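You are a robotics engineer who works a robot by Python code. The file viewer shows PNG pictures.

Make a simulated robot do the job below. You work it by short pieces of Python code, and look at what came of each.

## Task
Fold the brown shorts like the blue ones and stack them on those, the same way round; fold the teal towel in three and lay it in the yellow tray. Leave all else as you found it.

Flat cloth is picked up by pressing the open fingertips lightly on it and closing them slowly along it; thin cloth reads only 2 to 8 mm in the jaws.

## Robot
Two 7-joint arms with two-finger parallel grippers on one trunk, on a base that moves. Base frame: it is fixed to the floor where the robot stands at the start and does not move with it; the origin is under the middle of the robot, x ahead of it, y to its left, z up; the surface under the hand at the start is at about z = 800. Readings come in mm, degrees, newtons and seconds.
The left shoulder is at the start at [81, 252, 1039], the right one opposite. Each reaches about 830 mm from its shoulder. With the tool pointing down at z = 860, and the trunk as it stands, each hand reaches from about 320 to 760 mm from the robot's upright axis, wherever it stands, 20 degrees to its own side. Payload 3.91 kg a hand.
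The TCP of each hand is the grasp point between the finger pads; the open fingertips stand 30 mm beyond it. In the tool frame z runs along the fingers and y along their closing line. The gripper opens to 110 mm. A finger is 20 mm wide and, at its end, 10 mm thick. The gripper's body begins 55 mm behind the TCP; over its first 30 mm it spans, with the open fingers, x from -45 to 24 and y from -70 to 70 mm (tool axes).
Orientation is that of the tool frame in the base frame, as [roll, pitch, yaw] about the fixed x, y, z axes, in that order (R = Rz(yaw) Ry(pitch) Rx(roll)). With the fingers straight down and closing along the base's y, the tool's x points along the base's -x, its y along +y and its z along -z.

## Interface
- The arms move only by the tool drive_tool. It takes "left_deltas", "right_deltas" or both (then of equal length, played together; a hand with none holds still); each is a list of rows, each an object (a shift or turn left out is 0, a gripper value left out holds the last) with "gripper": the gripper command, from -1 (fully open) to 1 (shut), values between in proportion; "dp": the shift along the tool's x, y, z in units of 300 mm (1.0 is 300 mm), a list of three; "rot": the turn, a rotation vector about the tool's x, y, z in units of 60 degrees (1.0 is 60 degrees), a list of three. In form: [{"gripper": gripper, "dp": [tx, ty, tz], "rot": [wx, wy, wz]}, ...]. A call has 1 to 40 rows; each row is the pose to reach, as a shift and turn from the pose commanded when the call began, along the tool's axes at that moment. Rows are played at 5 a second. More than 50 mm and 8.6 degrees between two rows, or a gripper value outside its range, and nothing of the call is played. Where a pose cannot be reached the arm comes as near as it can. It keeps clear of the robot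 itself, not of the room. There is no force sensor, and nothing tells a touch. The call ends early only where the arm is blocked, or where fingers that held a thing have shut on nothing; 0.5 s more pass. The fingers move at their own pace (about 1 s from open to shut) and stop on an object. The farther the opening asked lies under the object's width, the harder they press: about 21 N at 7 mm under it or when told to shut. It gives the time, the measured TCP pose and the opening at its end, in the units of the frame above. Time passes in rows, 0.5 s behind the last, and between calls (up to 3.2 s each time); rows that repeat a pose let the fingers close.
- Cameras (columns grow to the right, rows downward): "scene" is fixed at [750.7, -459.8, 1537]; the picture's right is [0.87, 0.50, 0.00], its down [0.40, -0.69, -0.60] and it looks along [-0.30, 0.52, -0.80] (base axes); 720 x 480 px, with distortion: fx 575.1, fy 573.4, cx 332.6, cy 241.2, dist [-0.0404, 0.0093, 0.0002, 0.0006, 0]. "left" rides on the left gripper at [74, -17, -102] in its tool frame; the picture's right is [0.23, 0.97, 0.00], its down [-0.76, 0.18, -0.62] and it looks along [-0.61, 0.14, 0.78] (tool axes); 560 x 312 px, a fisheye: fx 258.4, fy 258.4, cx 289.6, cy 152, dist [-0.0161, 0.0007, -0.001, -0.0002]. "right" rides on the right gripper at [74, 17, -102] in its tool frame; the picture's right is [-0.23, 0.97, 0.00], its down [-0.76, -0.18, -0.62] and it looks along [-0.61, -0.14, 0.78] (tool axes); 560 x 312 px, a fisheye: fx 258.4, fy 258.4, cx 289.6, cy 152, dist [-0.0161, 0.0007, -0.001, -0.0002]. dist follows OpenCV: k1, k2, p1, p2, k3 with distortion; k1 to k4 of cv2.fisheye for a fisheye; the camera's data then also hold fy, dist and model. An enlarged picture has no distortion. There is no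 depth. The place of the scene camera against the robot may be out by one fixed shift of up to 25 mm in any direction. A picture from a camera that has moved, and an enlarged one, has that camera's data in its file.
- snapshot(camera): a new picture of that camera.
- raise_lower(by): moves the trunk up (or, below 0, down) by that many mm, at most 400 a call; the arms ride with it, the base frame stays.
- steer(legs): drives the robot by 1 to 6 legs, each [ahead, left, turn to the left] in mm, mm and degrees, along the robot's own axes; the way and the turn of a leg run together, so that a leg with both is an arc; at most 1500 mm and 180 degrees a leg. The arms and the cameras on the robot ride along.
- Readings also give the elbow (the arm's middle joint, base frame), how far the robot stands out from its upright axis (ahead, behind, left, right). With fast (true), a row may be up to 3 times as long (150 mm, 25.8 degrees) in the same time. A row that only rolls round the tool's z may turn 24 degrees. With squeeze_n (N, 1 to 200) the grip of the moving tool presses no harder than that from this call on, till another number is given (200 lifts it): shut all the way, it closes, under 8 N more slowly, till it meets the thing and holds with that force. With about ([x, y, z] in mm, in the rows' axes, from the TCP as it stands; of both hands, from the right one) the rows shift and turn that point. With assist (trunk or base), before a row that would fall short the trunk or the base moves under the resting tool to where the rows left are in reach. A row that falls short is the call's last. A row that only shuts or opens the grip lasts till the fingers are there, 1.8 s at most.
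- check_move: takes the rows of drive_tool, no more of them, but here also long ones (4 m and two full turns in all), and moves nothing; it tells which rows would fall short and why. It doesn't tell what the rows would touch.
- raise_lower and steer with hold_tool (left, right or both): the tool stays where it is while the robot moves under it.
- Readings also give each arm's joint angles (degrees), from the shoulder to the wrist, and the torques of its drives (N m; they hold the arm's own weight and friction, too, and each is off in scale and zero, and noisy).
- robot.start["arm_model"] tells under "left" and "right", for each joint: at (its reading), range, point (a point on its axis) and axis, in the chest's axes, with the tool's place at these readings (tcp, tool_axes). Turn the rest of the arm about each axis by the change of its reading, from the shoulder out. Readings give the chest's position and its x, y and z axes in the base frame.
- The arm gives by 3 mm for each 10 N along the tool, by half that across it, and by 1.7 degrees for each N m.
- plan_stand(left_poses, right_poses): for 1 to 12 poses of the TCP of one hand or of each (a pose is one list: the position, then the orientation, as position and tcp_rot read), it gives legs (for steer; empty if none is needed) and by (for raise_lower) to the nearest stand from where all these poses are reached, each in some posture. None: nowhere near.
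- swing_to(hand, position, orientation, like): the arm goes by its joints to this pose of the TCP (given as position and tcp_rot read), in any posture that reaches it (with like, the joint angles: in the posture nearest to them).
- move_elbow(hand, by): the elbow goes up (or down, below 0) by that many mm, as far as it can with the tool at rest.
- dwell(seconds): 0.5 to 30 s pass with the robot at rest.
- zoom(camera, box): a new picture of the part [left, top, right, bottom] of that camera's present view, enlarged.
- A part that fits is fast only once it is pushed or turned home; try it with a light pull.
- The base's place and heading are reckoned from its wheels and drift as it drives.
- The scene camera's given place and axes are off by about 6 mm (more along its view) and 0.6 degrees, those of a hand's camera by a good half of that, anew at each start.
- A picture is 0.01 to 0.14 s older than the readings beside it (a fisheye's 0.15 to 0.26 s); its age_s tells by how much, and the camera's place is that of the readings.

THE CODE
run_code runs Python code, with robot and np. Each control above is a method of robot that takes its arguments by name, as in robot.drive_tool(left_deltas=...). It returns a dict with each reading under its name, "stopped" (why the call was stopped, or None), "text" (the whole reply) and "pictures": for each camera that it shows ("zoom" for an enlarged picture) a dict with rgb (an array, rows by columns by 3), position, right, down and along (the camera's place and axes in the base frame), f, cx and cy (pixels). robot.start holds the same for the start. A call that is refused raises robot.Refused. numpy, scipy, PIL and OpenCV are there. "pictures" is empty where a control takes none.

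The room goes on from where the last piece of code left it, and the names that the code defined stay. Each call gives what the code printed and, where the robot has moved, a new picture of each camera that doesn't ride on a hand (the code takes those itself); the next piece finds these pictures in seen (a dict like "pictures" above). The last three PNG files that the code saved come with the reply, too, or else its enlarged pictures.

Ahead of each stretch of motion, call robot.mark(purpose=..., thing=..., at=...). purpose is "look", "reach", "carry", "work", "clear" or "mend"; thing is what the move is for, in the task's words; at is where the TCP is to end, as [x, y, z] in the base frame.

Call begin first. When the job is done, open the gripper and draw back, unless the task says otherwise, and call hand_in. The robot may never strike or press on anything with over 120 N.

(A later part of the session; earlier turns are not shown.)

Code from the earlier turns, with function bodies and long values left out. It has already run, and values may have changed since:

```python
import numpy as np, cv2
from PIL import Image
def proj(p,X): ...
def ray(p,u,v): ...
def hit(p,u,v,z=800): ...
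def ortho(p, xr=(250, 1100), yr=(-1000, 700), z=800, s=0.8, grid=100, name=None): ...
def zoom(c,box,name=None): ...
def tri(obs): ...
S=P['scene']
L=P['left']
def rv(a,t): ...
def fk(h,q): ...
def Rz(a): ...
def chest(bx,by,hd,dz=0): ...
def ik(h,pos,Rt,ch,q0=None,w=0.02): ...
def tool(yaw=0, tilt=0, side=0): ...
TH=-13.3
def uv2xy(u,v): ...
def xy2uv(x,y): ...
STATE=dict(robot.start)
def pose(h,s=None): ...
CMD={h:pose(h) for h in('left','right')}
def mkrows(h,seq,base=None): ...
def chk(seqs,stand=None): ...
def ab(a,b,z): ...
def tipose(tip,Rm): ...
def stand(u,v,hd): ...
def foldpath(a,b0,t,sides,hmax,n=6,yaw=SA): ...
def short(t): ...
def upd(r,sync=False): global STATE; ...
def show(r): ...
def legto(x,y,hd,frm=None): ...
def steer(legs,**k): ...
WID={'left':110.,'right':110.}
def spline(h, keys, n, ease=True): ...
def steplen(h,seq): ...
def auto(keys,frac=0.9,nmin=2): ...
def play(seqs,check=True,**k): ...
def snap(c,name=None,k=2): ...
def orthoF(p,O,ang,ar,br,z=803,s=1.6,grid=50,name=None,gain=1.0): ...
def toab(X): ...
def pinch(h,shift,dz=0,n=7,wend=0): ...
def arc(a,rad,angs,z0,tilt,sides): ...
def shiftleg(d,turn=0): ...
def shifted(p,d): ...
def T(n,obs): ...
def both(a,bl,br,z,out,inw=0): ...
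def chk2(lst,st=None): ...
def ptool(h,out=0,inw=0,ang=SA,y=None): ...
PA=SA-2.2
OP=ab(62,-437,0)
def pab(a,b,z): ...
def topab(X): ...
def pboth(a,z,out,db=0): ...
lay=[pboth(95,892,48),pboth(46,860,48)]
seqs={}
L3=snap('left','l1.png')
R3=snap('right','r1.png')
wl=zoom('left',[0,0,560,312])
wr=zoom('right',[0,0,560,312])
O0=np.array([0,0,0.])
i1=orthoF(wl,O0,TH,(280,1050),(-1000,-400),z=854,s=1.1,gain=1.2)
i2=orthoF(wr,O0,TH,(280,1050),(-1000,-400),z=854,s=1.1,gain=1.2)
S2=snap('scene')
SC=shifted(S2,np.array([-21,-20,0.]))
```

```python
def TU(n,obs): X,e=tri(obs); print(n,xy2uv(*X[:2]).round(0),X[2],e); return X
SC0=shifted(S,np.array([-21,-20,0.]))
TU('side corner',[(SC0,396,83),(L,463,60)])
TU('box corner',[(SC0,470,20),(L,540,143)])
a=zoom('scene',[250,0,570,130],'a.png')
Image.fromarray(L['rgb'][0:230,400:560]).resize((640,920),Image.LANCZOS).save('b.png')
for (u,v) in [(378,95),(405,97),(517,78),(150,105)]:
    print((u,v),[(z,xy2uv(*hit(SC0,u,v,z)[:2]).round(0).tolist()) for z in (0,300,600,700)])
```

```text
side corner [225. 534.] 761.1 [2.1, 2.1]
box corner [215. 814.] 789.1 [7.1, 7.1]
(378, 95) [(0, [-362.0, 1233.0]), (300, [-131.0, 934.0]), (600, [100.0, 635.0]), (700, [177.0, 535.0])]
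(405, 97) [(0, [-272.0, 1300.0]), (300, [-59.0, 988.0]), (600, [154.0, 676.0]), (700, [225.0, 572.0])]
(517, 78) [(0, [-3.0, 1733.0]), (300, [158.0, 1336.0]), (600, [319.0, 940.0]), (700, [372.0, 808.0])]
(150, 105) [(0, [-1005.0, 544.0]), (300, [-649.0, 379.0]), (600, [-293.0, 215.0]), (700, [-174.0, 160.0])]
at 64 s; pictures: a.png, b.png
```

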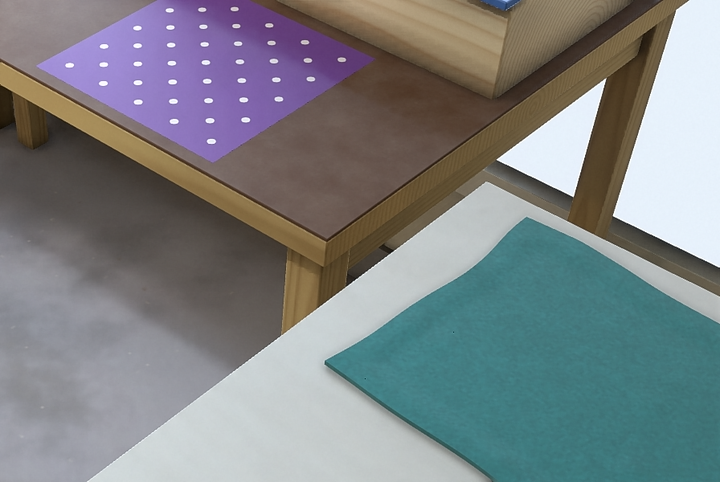

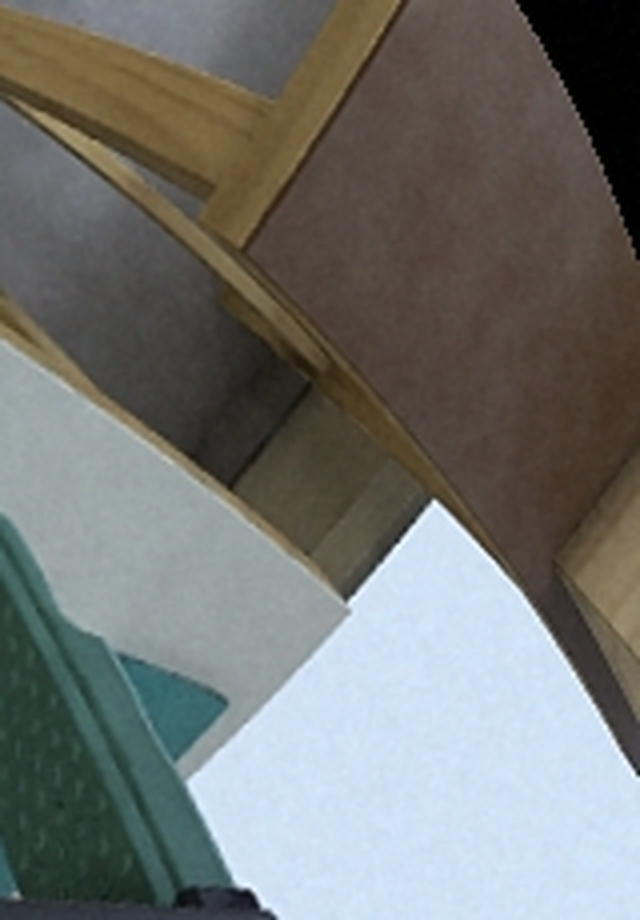

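```python
TA=TH-2.4; OT=np.r_[uv2xy(368,497),0]
def tab(a,b,z): return OT+Rz(TA)@np.array([a,b,0])+[0,0,z]
def totab(X): return Rz(-TA)@(np.array(X)-OT)
def tboth(a,z,out,hw=108,inw=0): return {h:tipose(tab(a,b_,z),ptool(h,out,inw,TA)) for h,b_ in(('left',hw),('right',-hw))}
def chk3(lst,st):
    m={h:tipose(np.r_[st[0],st[1],0]+Rz(st[2])@np.array([480,y_,950]),tool(st[2]-55)) for h,y_ in(('left',220),('right',-100))}
    t=chk2([m]+lst,st)
    if t.startswith('every'): return 'OK'
    return ';'.join(s[0].upper()+s.split('row ')[1].split(' (')[0].replace(' ','')+':'+s.split('short by ')[1].split(' ')[0] for s in t.split('\n') if 'short by' in s)
FA=[tboth(20,860,0),tboth(20,803,0),tboth(160,935,-15),tboth(295,822,-35),tboth(330,880,-25)]
FB=[tboth(462,860,0),tboth(462,803,0),tboth(320,935,20),tboth(190,828,40),tboth(150,880,35)]
for u,v,hd in [(60,270,15),(60,270,30),(100,270,20),(100,270,30),(140,270,15),(140,270,25),(140,270,35),(140,230,30),(170,300,10),(170,300,20)]:
    print((u,v,hd),chk3(FA,stand(u,v,hd)),'|',chk3(FB,stand(u,v,hd)))
```

```text
(60, 270, 15) L5,6:76.0;R5,6:27.0 | L2,3,4:128.0;R2,3,4:67.0
(60, 270, 30) L5,6:145.0 | L2,3,4:209.0
(100, 270, 20) L5,6:58.0 | L2,3,4:112.0
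(100, 270, 30) L5,6:105.0 | L2,3,4:167.0
(140, 270, 15) L3,6:57.0 | L2,3:45.0
(140, 270, 25) L5,6:44.0 | L2,3,4:95.0
(140, 270, 35) L5,6:99.0 | L2,3,4:156.0
(140, 230, 30) L5,6:70.0 | L2,3,4:125.0
(170, 300, 10) L2,3,4:63.0;R2,3:51.0 | L5,6:34.0;R6:29.0
(170, 300, 20) L2,3:18.0;R2,3:44.0 | L2,3,6:36.0;R6:19.0
at 64 s; pictures: scene
```

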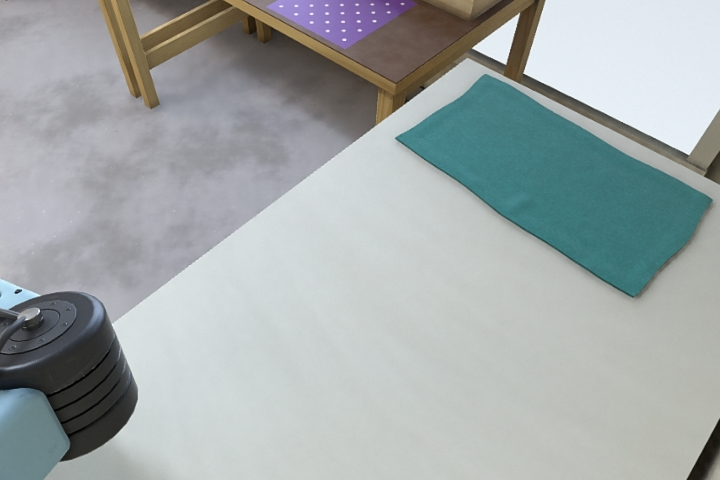

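```python
for hd in (-5,0,5,10):
  for u in (80,110,140):
    print((u,280,hd),chk3(FA,stand(u,280,hd)),'|',chk3(FB,stand(u,280,hd)))
```

```text
(80, 280, -5) L2,3:42.0;R4,5,6:34.0 | L2,3,6:17.0;R2,3,4:162.0
(110, 280, -5) L2,3,4:80.0;R2,4,5,6:10.0 | L5,6:30.0;R2,3,4:140.0
(140, 280, -5) L2,3,4:113.0;R2,3,4,5,6:48.0 | L5,6:58.0;R2,3,4,6:117.0
(80, 280, 0) L2,3:11.0;R5,6:128.0 | L2,3,6:39.0;R2,3,4:129.0
(110, 280, 0) L2,3:48.0;R5,6:87.0 | L2,3,5,6:6.0;R2,3,4:104.0
(140, 280, 0) L2,3,4:83.0;R2,3,4,5,6:32.0 | L5,6:41.0;R2,3,4,6:80.0
(80, 280, 5) L5,6:16.0;R5,6:67.0 | L2,3,4:60.0;R2,3,4:96.0
(110, 280, 5) L2,3:21.0;R5,6:36.0 | L2,3,6:29.0;R2,3,4,5:69.0
(140, 280, 5) L2,3:55.0;R2,3,5,6:19.0 | L5,6:21.0;R2,3,4:44.0
(80, 280, 10) L5,6:35.0;R5,6:29.0 | L2,3,4:83.0;R2,3,4:67.0
(110, 280, 10) L5,6:9.0;R6:64.0 | L2,3,4:52.0;R2,3:39.0
(140, 280, 10) L2,3:29.0;R2:9.0 | L2,3,6:20.0;R2,3:12.0
at 64 s; pictures: scene
```

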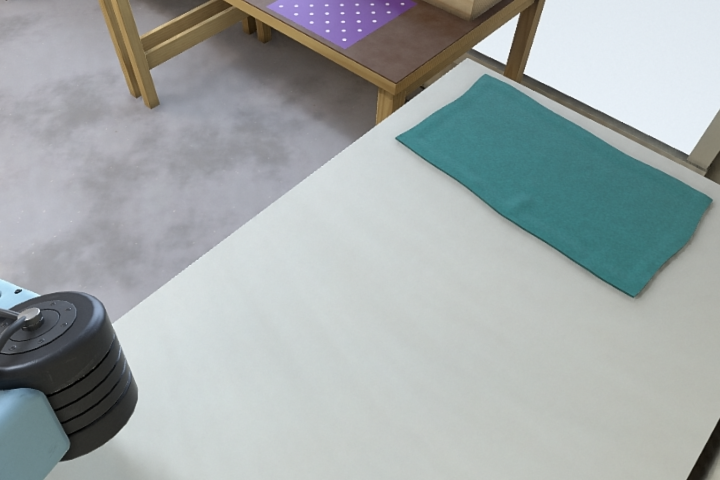

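```python
def tboth(a,z,out,hl=105,hr=-110,inw=0): return {h:tipose(tab(a,b_,z),ptool(h,out,inw,TA)) for h,b_ in(('left',hl),('right',hr))}
A1=[tboth(20,860,0),tboth(20,803,0),tboth(100,915,-10)]
A2=[tboth(190,915,-10),tboth(297,822,-35),tboth(325,870,-25)]
B1=[tboth(462,860,0),tboth(462,803,0),tboth(320,935,15)]
B2_=[tboth(320,935,15),tboth(190,828,35),tboth(160,870,25)]
for hd in (10,14):
  for u in (60,90): print((u,265,hd),'A1',chk3(A1,stand(u,265,hd)))
  for u in (160,175,190): print((u,265,hd),'A2',chk3(A2,stand(u,265,hd)),'B1',chk3(B1,stand(u,265,hd)),'B2',chk3(B2_,stand(u,265,hd)))
```

```text
(60, 265, 10) A1 OK
(90, 265, 10) A1 OK
(160, 265, 10) A2 OK B1 OK B2 L4:52.0
(175, 265, 10) A2 OK B1 OK B2 L3,4:17.0
(190, 265, 10) A2 OK B1 OK B2 L3,4:32.0
(60, 265, 14) A1 OK
(90, 265, 14) A1 OK
(160, 265, 14) A2 OK B1 L2,3:19.0 B2 OK
(175, 265, 14) A2 OK B1 OK B2 OK
(190, 265, 14) A2 OK B1 OK B2 L3,4:15.0
at 64 s; pictures: scene
```

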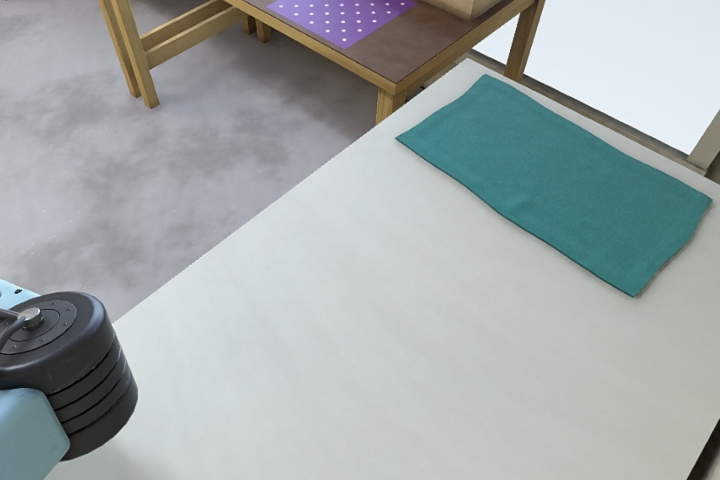

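```python
robot.mark(purpose='reach',thing='teal towel',at=tboth(20,803,0)['left'][0].tolist())
r=steer([legto(*stand(85,249,12))])
print(xy2uv(*STATE['robot x, y, heading'][:2]))
L4=snap('left','l1.png'); R4=snap('right')
wl=zoom('left',[0,0,560,312],'a.png')
i1=orthoF(wl,O0,TH,(150,950),(200,800),z=804,s=1.1,gain=1.2); i2=orthoF(R4,O0,TH,(150,950),(200,800),z=804,s=1.1,gain=1.2)
Image.fromarray(np.hstack([i1,i2])).save('b.png')
```

```text
t 72.1 stopped None base [128.4, 204.2, -0.3] chest [193.4, 201.6, 1050.1]
  left tcp [ 642.8  279.7 1038.6] err [0. 0. 0.] rot err [0. 0. 0.] tip [ 650.5  280.3 1009.6] w 59.7 
     q [140.5, 24.3, -79.1, 99.7, 93.4, -102.5, 81.0] tq [17.46, 0.04, 7.88, -1.55, -0.21, 0.06, 0.05] elbow [512.9, 561.0, 1136.0]
  right tcp [ 663.7   31.  1038.8] err [0. 0. 0.] rot err [0. 0. 0.] tip [ 671.4   31.7 1009.8] w 61.0 
     q [148.8, 37.9, -91.2, 101.2, -80.4, 92.1, -121.8] tq [15.45, -1.94, 7.7, -1.63, -0.19, -0.1, 0.04] elbow [461.0, -233.9, 1158.2]
[ 77.98001093 228.26151208]
at 72 s; pictures: scene, l1.png, a.png, b.png
```

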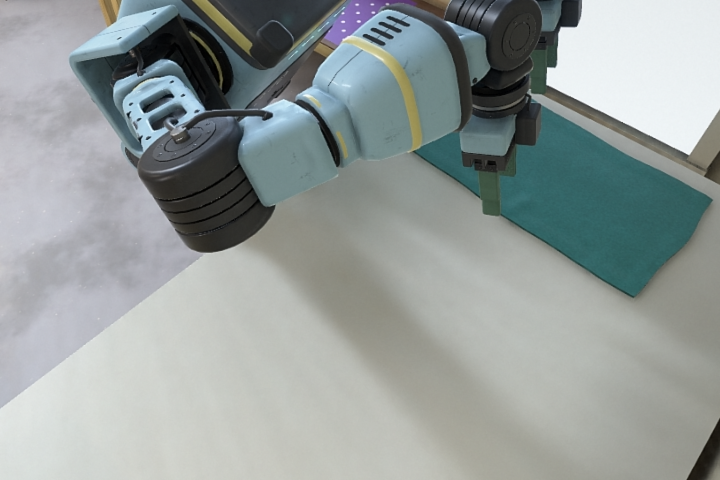

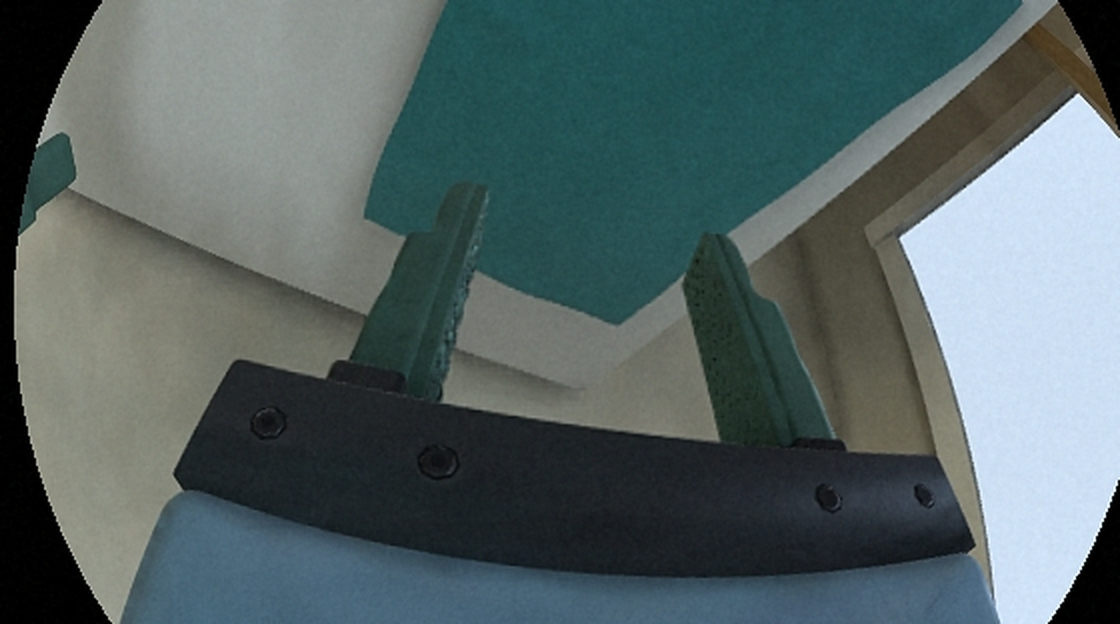

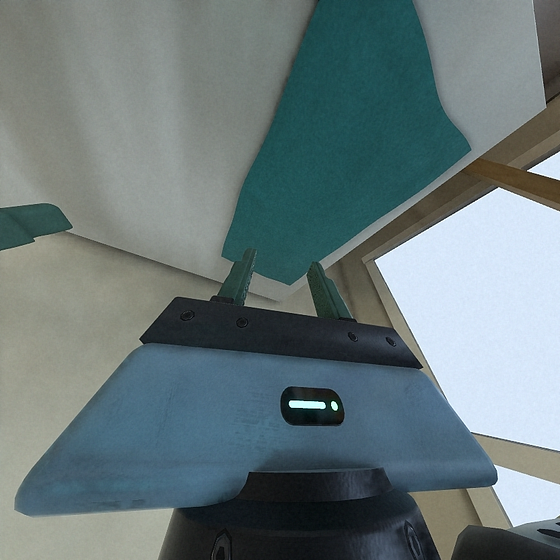

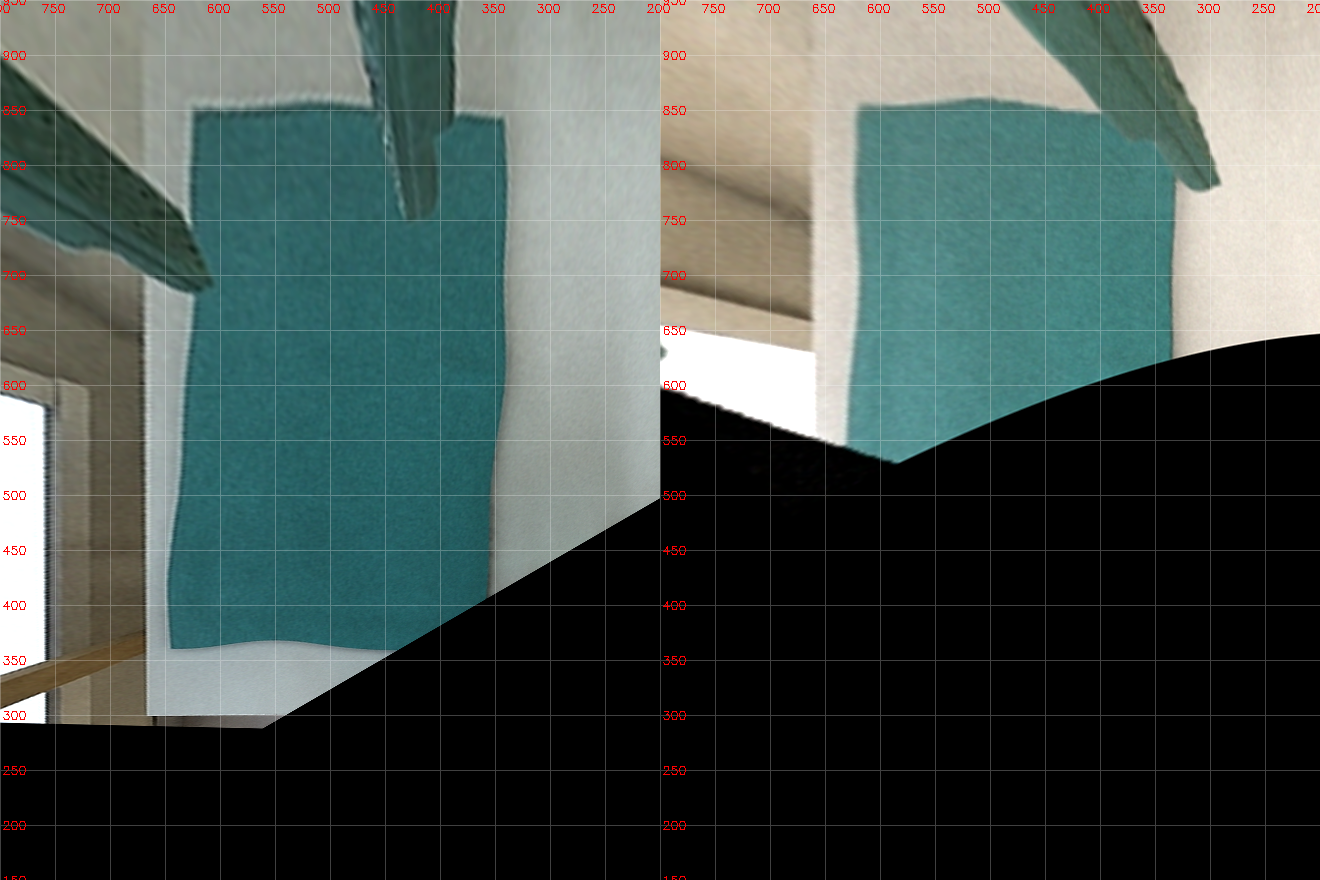

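```python
TA=TH-2.6; OT=np.r_[uv2xy(357,502),0]
g=tboth(16,865,0)
m={h:tipose(tab(130,b_,935),tool(TA-45,5)) for h,b_ in(('left',40),('right',-190))}
print(chk2([m,g,tboth(16,800,0),tboth(34,800,0),tboth(110,915,-10)]))
robot.mark(purpose='reach',thing='teal towel',at=g['left'][0].tolist())
r=play(auto({h:[(*m[h],55),(*g[h],52)] for h in g}))
L4=snap('left','l1.png'); R4=snap('right','r1.png')
i1=orthoF(L4,OT,TA,(-80,520),(-200,200),z=804,s=1.5,gain=1.3); i2=orthoF(R4,OT,TA,(-80,520),(-250,150),z=804,s=1.5,gain=1.1)
Image.fromarray(np.hstack([i1,i2])).save('c.png')
```

```text
every row is in reach
t 77.0 stopped None base [128.4, 203.9, -0.3] chest [193.4, 201.1, 1049.8]
  left tcp [506.9 503.6 896. ] err [-0.2  0.6  1. ] rot err [-0.1 -0.2 -0.1] tip [507.  503.6 866. ] w 53.7 
     q [118.2, 72.6, -73.9, 134.9, 96.5, -98.7, -43.0] tq [9.75, 1.14, 7.16, -0.48, 0.0, -0.03, 0.05] elbow [341.8, 761.0, 1035.1]
  right tcp [448.7 296.6 895.2] err [0.5 0.4 0.2] rot err [ 0.2 -0.2  0.3] tip [448.8 296.7 865.2] w 52.0 
     q [150.5, -5.6, -101.5, 108.2, -67.7, 69.3, 32.1] tq [11.99, 2.82, 7.13, -2.07, 0.05, 0.05, 0.0] elbow [504.1, 8.1, 1182.0]
at 77 s; pictures: scene, l1.png, r1.png, c.png
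```

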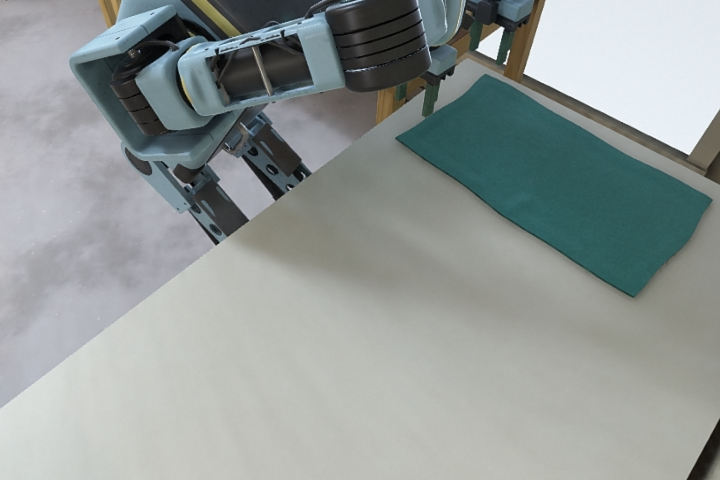

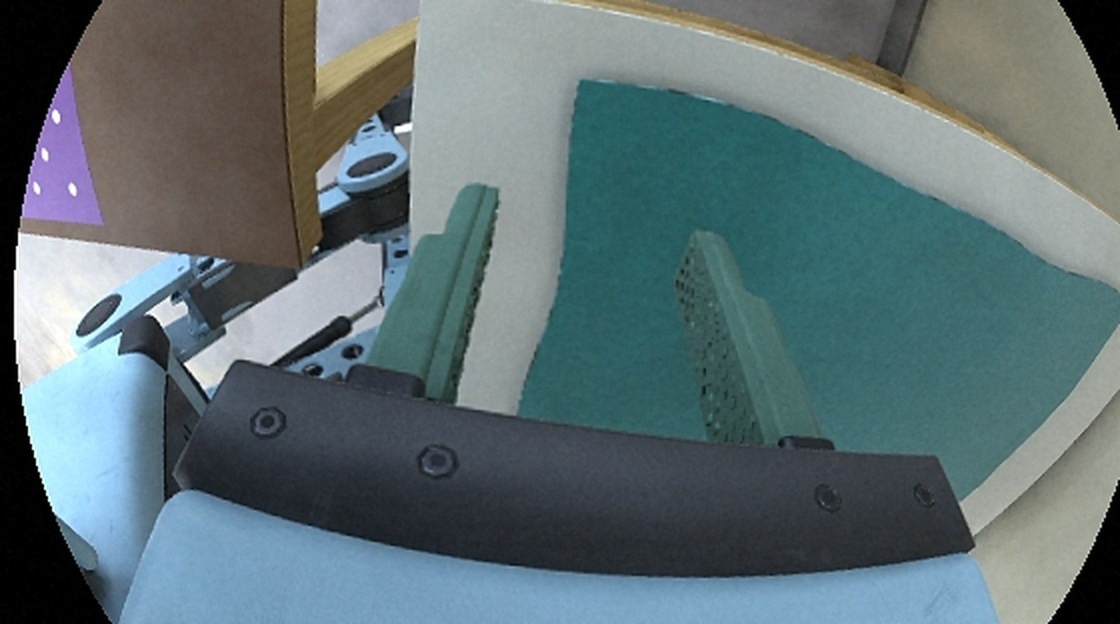

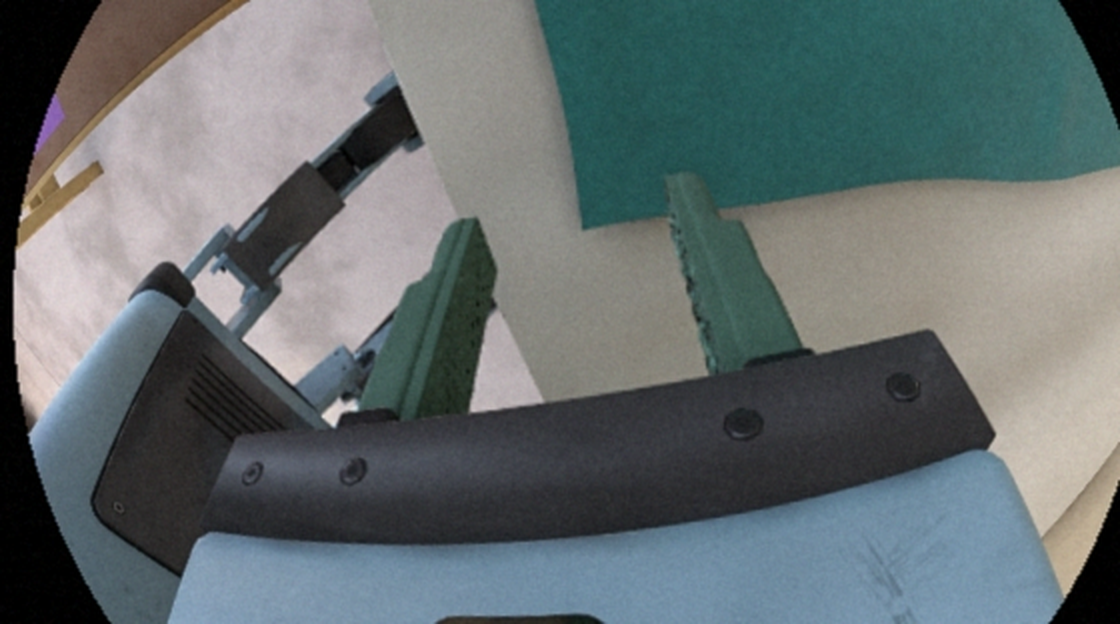

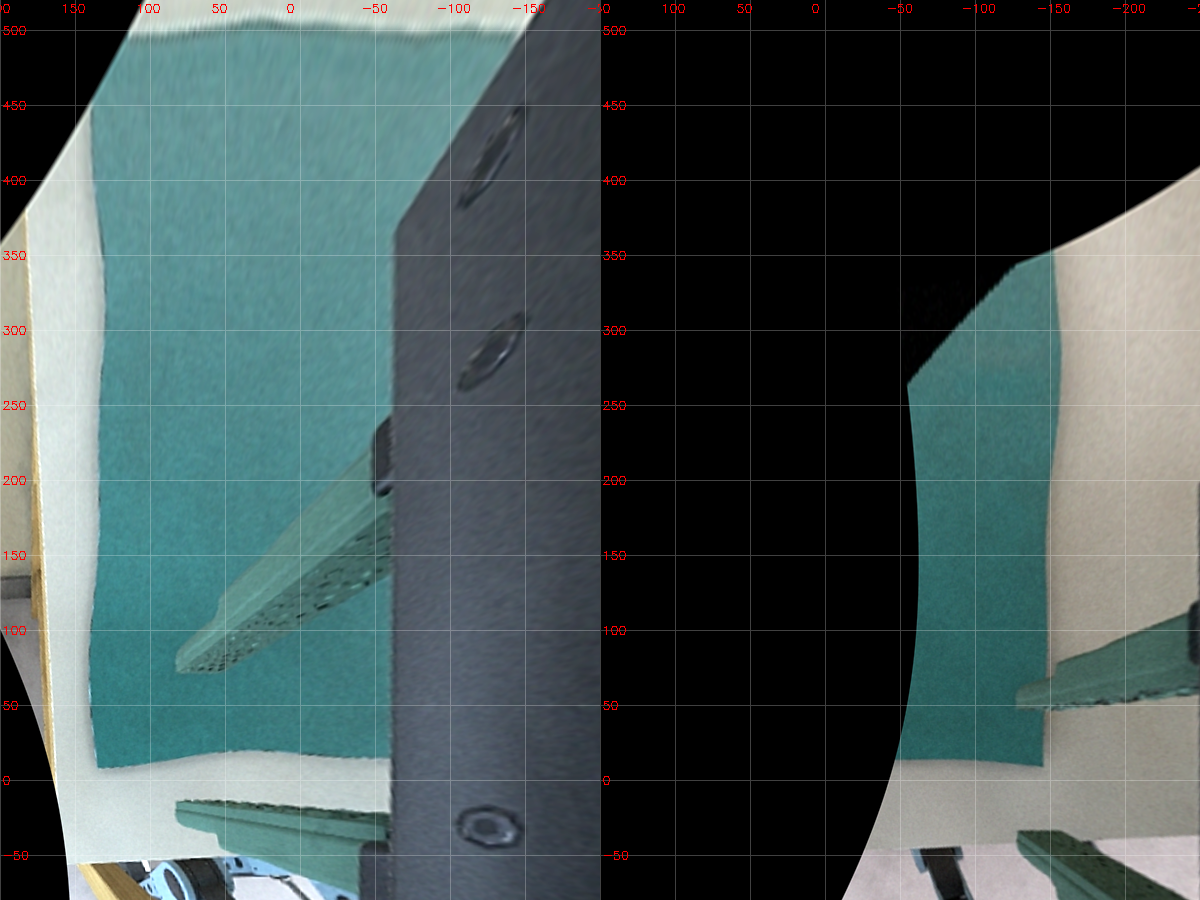

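```python
X=hit(SC0,470,20,761); print('box corner',xy2uv(*X[:2]).round(0),[ (z,proj(SC0,np.r_[X[:2],z]).round(0).tolist()) for z in (800,830,860)], 'elbow',xy2uv(*STATE['left_elbow'][:2]).round(0))
g=tboth(24,799.5,3,hl=100,hr=-110)
robot.mark(purpose='reach',thing='teal towel',at=g['left'][0].tolist())
r=robot.move_elbow(hand='left',by=45); upd(r); show(r)
r=play(auto({h:[(*g[h],52)] for h in g},nmin=6))
L4=snap('left','l1.png'); R4=snap('right','r1.png')
```

```text
box corner [200. 843.] [(800, [473.0, 5.0]), (830, [476.0, -7.0]), (860, [478.0, -19.0])] elbow [158. 819.]
t 78.3 stopped None base [128.4, 203.9, -0.3] chest [193.6, 201.1, 1050.5]
  left tcp [506.8 503.3 895.7] err [-0.3  0.3  0.7] rot err [-0.2 -0.3 -0.1] tip [506.9 503.2 865.7] w 53.7 
     q [145.0, 72.7, -103.8, 134.9, 99.0, -90.1, -44.1] tq [9.66, -4.15, 7.03, -0.69, 0.09, -0.16, 0.06] elbow [335.1, 761.0, 1079.1]
  right tcp [448.3 296.3 895.4] err [0.1 0.1 0.4] rot err [ 0.2 -0.2  0.3] tip [448.4 296.4 865.4] w 52.0 
     q [150.8, -5.7, -101.8, 108.2, -67.4, 68.9, 32.0] tq [12.99, 3.75, 7.27, -1.73, 0.05, 0.05, 0.03] elbow [503.0, 9.0, 1183.9]
t 79.9 stopped None base [128.4, 204.0, -0.3] chest [192.6, 200.9, 1050.8]
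  left tcp [511.5 496.9 832.5] err [-0.4  0.5  3. ] rot err [ 0.3  0.  -0.1] tip [513.  496.6 802.5] w 53.5 
     q [139.1, 71.9, -111.1, 136.3, 86.4, -80.5, -41.6] tq [8.49, -3.4, 5.31, 0.63, 0.5, 0.3, 0.09] elbow [343.1, 760.0, 1064.2]
  right tcp [453.8 295.3 834.9] err [-0.5  0.8  5.4] rot err [0.2 0.  0. ] tip [455.3 295.  804.9] w 51.9 
     q [146.2, -9.0, -108.5, 108.8, -76.6, 64.6, 36.8] tq [9.5, 1.87, 3.26, -0.25, -0.08, 0.05, -0.08] elbow [511.0, 27.2, 1156.1]
at 80 s; pictures: scene, l1.png, r1.png
```

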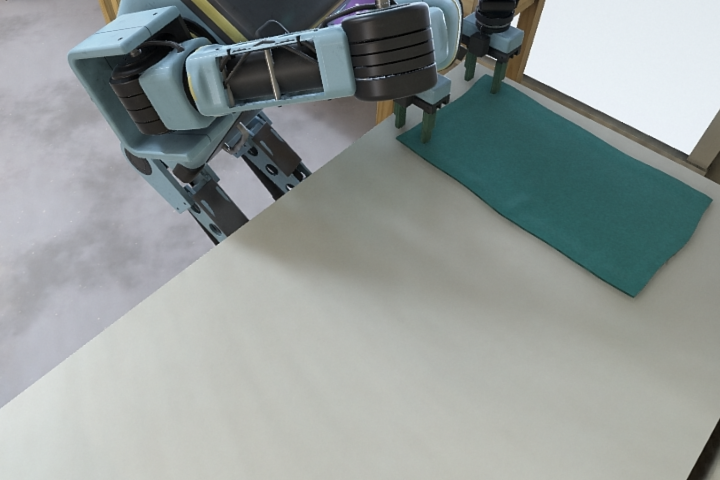

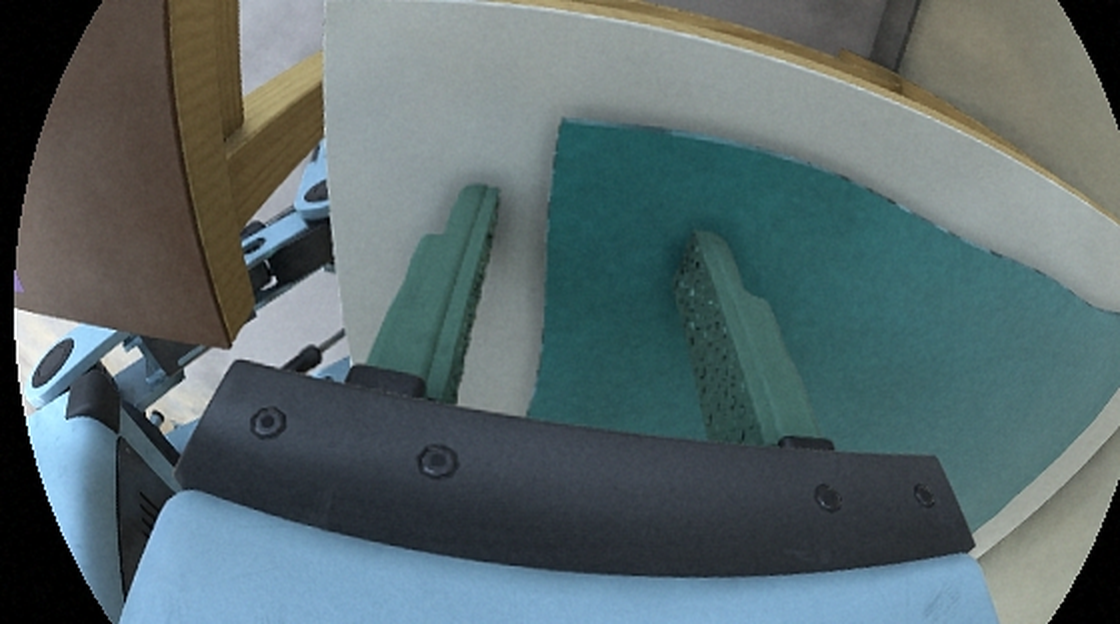

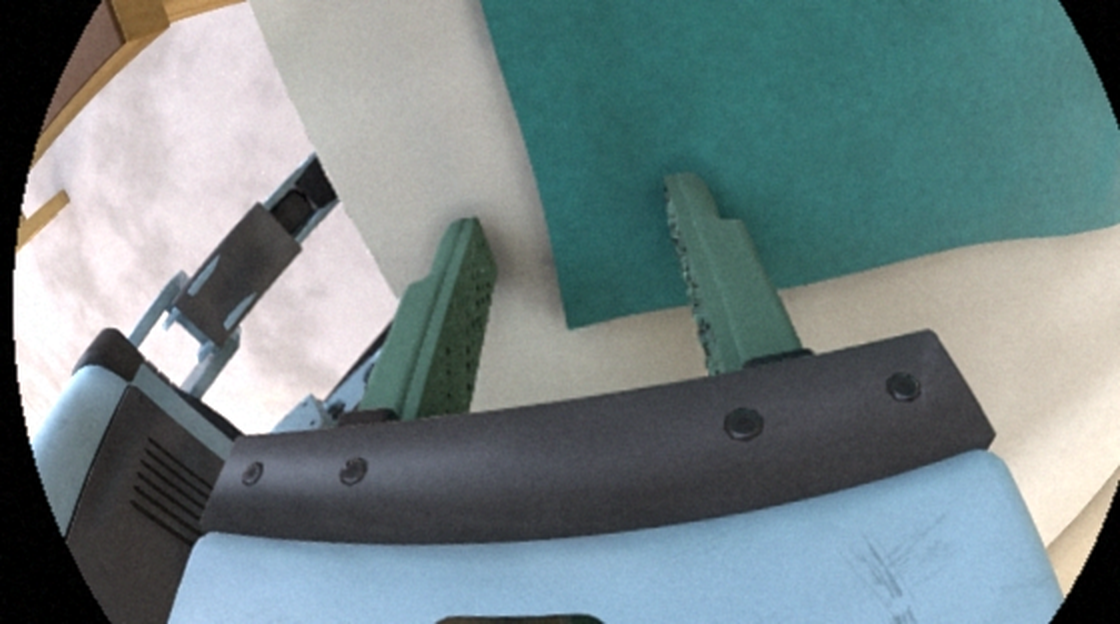

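```python
ta=Rz(TA)[:,0]; tb=Rz(TA)[:,1]
robot.mark(purpose='work',thing='teal towel',at=(CMD['left'][0]+21*ta).tolist())
r=play({'left':pinch('left',21*ta),'right':pinch('right',21*ta,dz=1)})
L4=snap('left','l1.png'); R4=snap('right','r1.png')
```

```text
t 81.5 stopped None base [128.4, 204.0, -0.3] chest [192.1, 200.9, 1050.5]
  left tcp [530.1 491.2 833.1] err [-2.   0.5  3.6] rot err [ 0.2 -0.2  0.2] tip [531.7 490.9 803.1] w 8.4 
     q [138.3, 68.9, -110.2, 132.7, 87.2, -79.8, -41.9] tq [8.48, -3.1, 5.75, -0.49, -0.2, 0.33, 0.01] elbow [359.0, 752.0, 1067.0]
  right tcp [472.4 290.7 835.4] err [-2.1  2.   4.9] rot err [-0.1 -0.2  0.4] tip [474.  290.3 805.4] w 7.3 
     q [145.7, -7.5, -109.1, 107.1, -76.5, 65.4, 33.2] tq [10.19, 2.61, 2.53, -1.46, -0.5, 0.24, -0.01] elbow [513.9, 18.0, 1152.8]
at 82 s; pictures: scene, l1.png, r1.png
```

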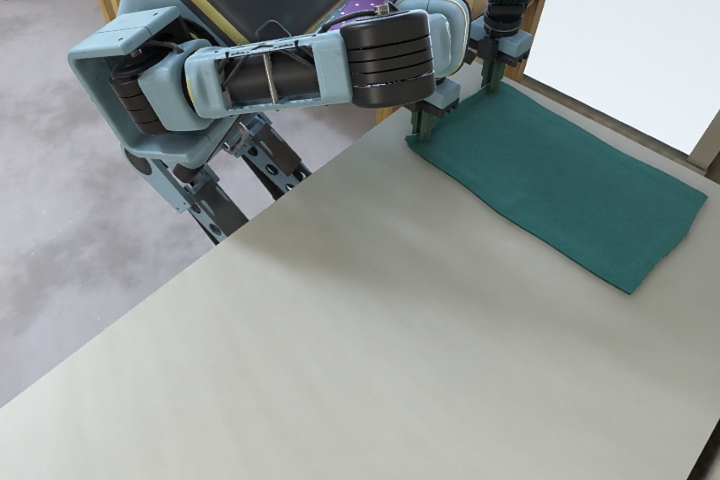

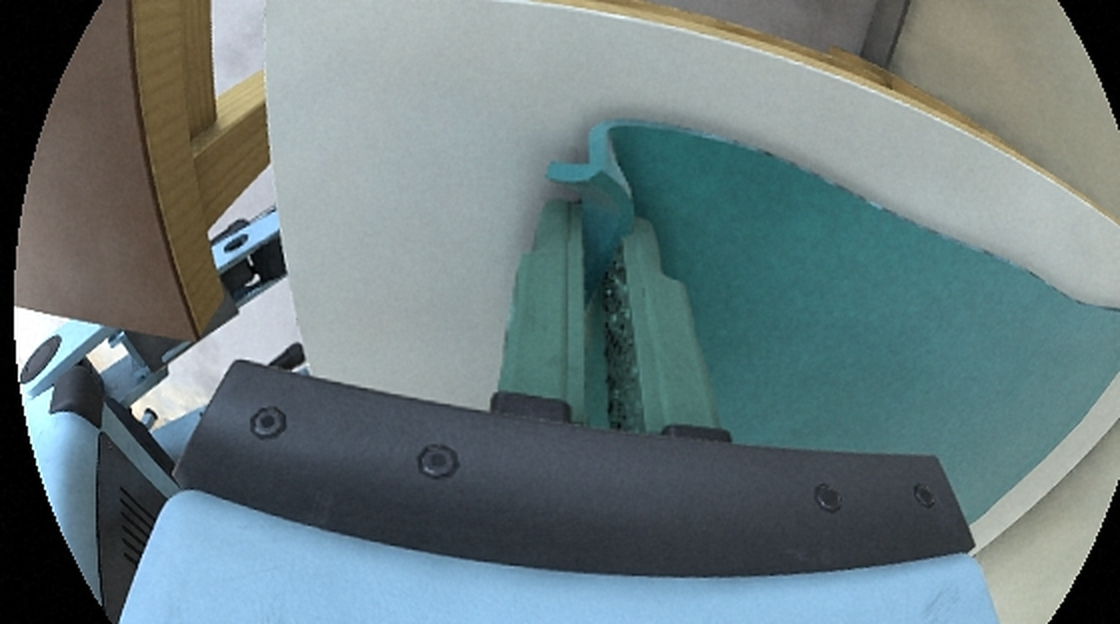

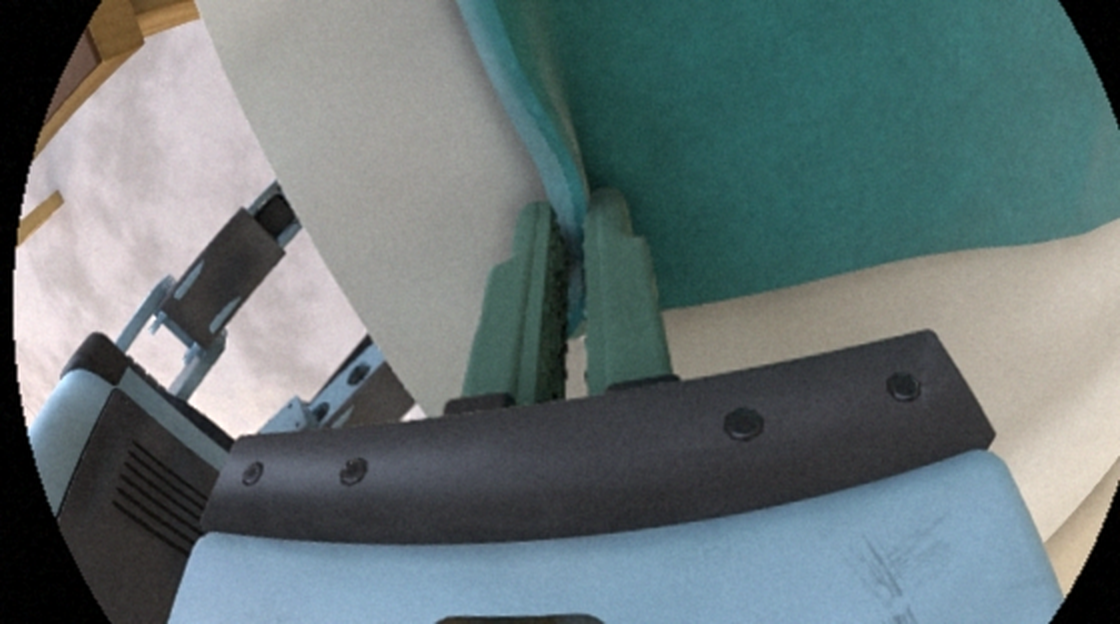

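```python
def tboth(a,z,out,hl=100,hr=-110,inw=0): return {h:tipose(tab(a,b_,z),ptool(h,out,inw,TA)) for h,b_ in(('left',hl),('right',hr))}
def chk4(lst,st):
    t=chk2(lst,st)
    if t.startswith('every'): return 'OK'
    return ';'.join(s[0].upper()+s.split('row ')[1].split(' (')[0].replace(' ','')+':'+s.split('short by ')[1].split(' ')[0] for s in t.split('\n') if 'short by' in s)
A2=[tboth(205,910,-15),tboth(292,820,-40),tboth(325,860,-30)]
B1=[tboth(300,900,0),tboth(475,860,0),tboth(475,800,-3),tboth(340,920,15)]
B2_=[tboth(330,920,15),tboth(200,828,35),tboth(165,865,25)]
for hd in (9,13):
  for u,v in ((170,232),(185,232),(170,262),(185,262)): print((u,v,hd),'A2',chk4(A2,stand(u,v,hd)),'B1',chk4(B1,stand(u,v,hd)),'B2',chk4(B2_,stand(u,v,hd)))
```

```text
(170, 232, 9) A2 OK B1 R2,3:43.0 B2 L2,3:8.0
(185, 232, 9) A2 OK B1 R2,3:25.0 B2 L2,3:22.0
(170, 262, 9) A2 OK B1 R2,3:6.0 B2 L2,3:19.0
(185, 262, 9) A2 OK B1 OK B2 L2,3:33.0;R3:3.0
(170, 232, 13) A2 OK B1 L2,3:6.0;R3:44.0 B2 OK
(185, 232, 13) A2 OK B1 OK B2 L2,3:6.0
(170, 262, 13) A2 OK B1 L3:60.0 B2 L2,3:3.0
(185, 262, 13) A2 OK B1 OK B2 L2,3:17.0
at 82 s; pictures: scene
```

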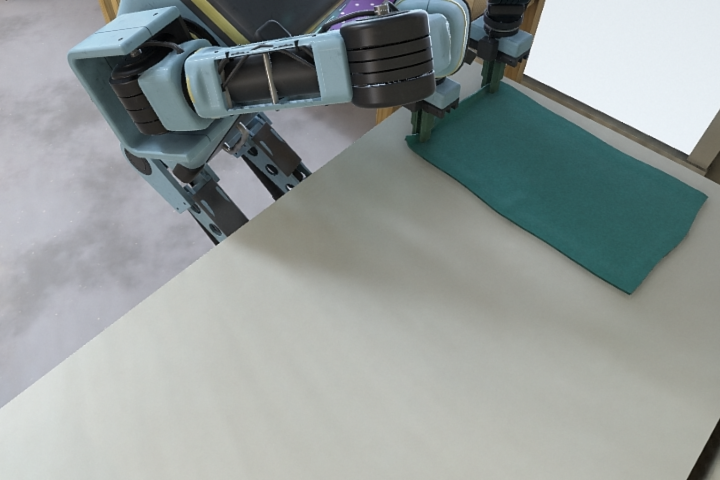

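```python
A2=[tboth(165,910,-15),tboth(252,820,-45),tboth(285,860,-30)]
B1=[tboth(260,900,0),tboth(435,860,0),tboth(435,800,-3),tboth(330,910,15)]
B2_=[tboth(245,920,20),tboth(160,828,45),tboth(125,865,30)]
for u,v in ((155,238),(170,238)): print((u,v),'A2',chk4(A2,stand(u,v,13)),'B1',chk4(B1,stand(u,v,13)),'B2',chk4(B2_,stand(u-85,v,13)))
ks=[tboth(25,812,0),tboth(5,822,2),tboth(25,872,-5),tboth(78,912,-14)]
print(chk2(ks))
```

```text
(155, 238) A2 OK B1 OK B2 OK
(170, 238) A2 OK B1 OK B2 OK
every row is in reach
at 82 s; pictures: scene
```

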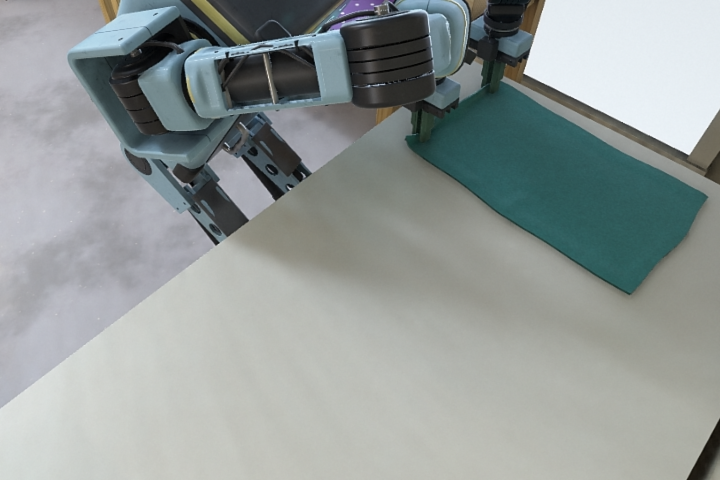

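```python
robot.mark(purpose='work',thing='teal towel',at=tboth(165,912,-14)['left'][0].tolist())
r=play(auto({h:[(*k[h],None) for k in ks] for h in('left','right')},nmin=10))
if r and min(r['left_gripper_width'],r['right_gripper_width'])>1.5:
    r=steer([shiftleg(86*ta+4*tb)])
for h in CMD: print(h,totab(CMD[h][0]+30*CMD[h][1][:,2]).round(0))
print(xy2uv(*STATE['robot x, y, heading'][:2]))
L4=snap('left','l1.png'); R4=snap('right','r1.png')
i1=orthoF(L4,OT,TA,(-80,520),(-200,200),z=804,s=1.5,gain=1.3); i2=orthoF(R4,OT,TA,(-80,520),(-250,150),z=804,s=1.5,gain=1.1)
Image.fromarray(np.hstack([i1,i2])).save('c.png')
```

```text
t 84.0 stopped None base [128.4, 203.9, -0.3] chest [193.4, 201.2, 1050.2]
  left tcp [571.2 479.9 942.3] err [-1.1  0.7  1.2] rot err [-0.2 -0.3  0. ] tip [564.4 481.8 913.2] w 6.3 
     q [146.3, 54.5, -103.1, 111.2, 113.1, -101.0, -49.2] tq [14.6, -3.12, 7.7, -1.55, 0.02, -0.2, 0.12] elbow [417.0, 705.0, 1117.0]
  right tcp [514.5 278.1 941.6] err [-0.3  0.8  0.5] rot err [ 0.1 -0.2  0.1] tip [507.6 280.1 912.5] w 6.5 
     q [142.8, 2.9, -95.5, 94.3, -57.6, 80.9, 13.0] tq [15.48, 1.82, 7.68, -1.31, 0.19, 0.01, 0.03] elbow [523.9, -41.1, 1145.8]
t 85.4 stopped None base [212.9, 183.3, -0.5] chest [276.2, 181.2, 1050.0]
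  left tcp [654.2 459.9 941.5] err [0. 0. 0.] rot err [0. 0. 0.] tip [647.1 461.9 912.4] w 6.3 
     q [146.1, 54.2, -103.1, 110.7, 113.2, -101.2, -49.4] tq [14.98, -3.07, 7.75, -1.91, 0.15, -0.4, 0.04] elbow [501.0, 684.0, 1116.0]
  right tcp [597.2 257.1 941.4] err [0. 0. 0.] rot err [0. 0. 0.] tip [590.1 259.2 912.3] w 6.5 
     q [142.7, 3.1, -95.4, 94.2, -57.4, 81.0, 12.8] tq [14.94, 1.67, 7.67, -1.17, 0.25, -0.06, 0.03] elbow [607.2, -62.0, 1146.0]
left [162. 104. 912.]
right [ 163. -107.  912.]
[165.02166519 227.36127643]
at 86 s; pictures: scene, l1.png, r1.png, c.png
```

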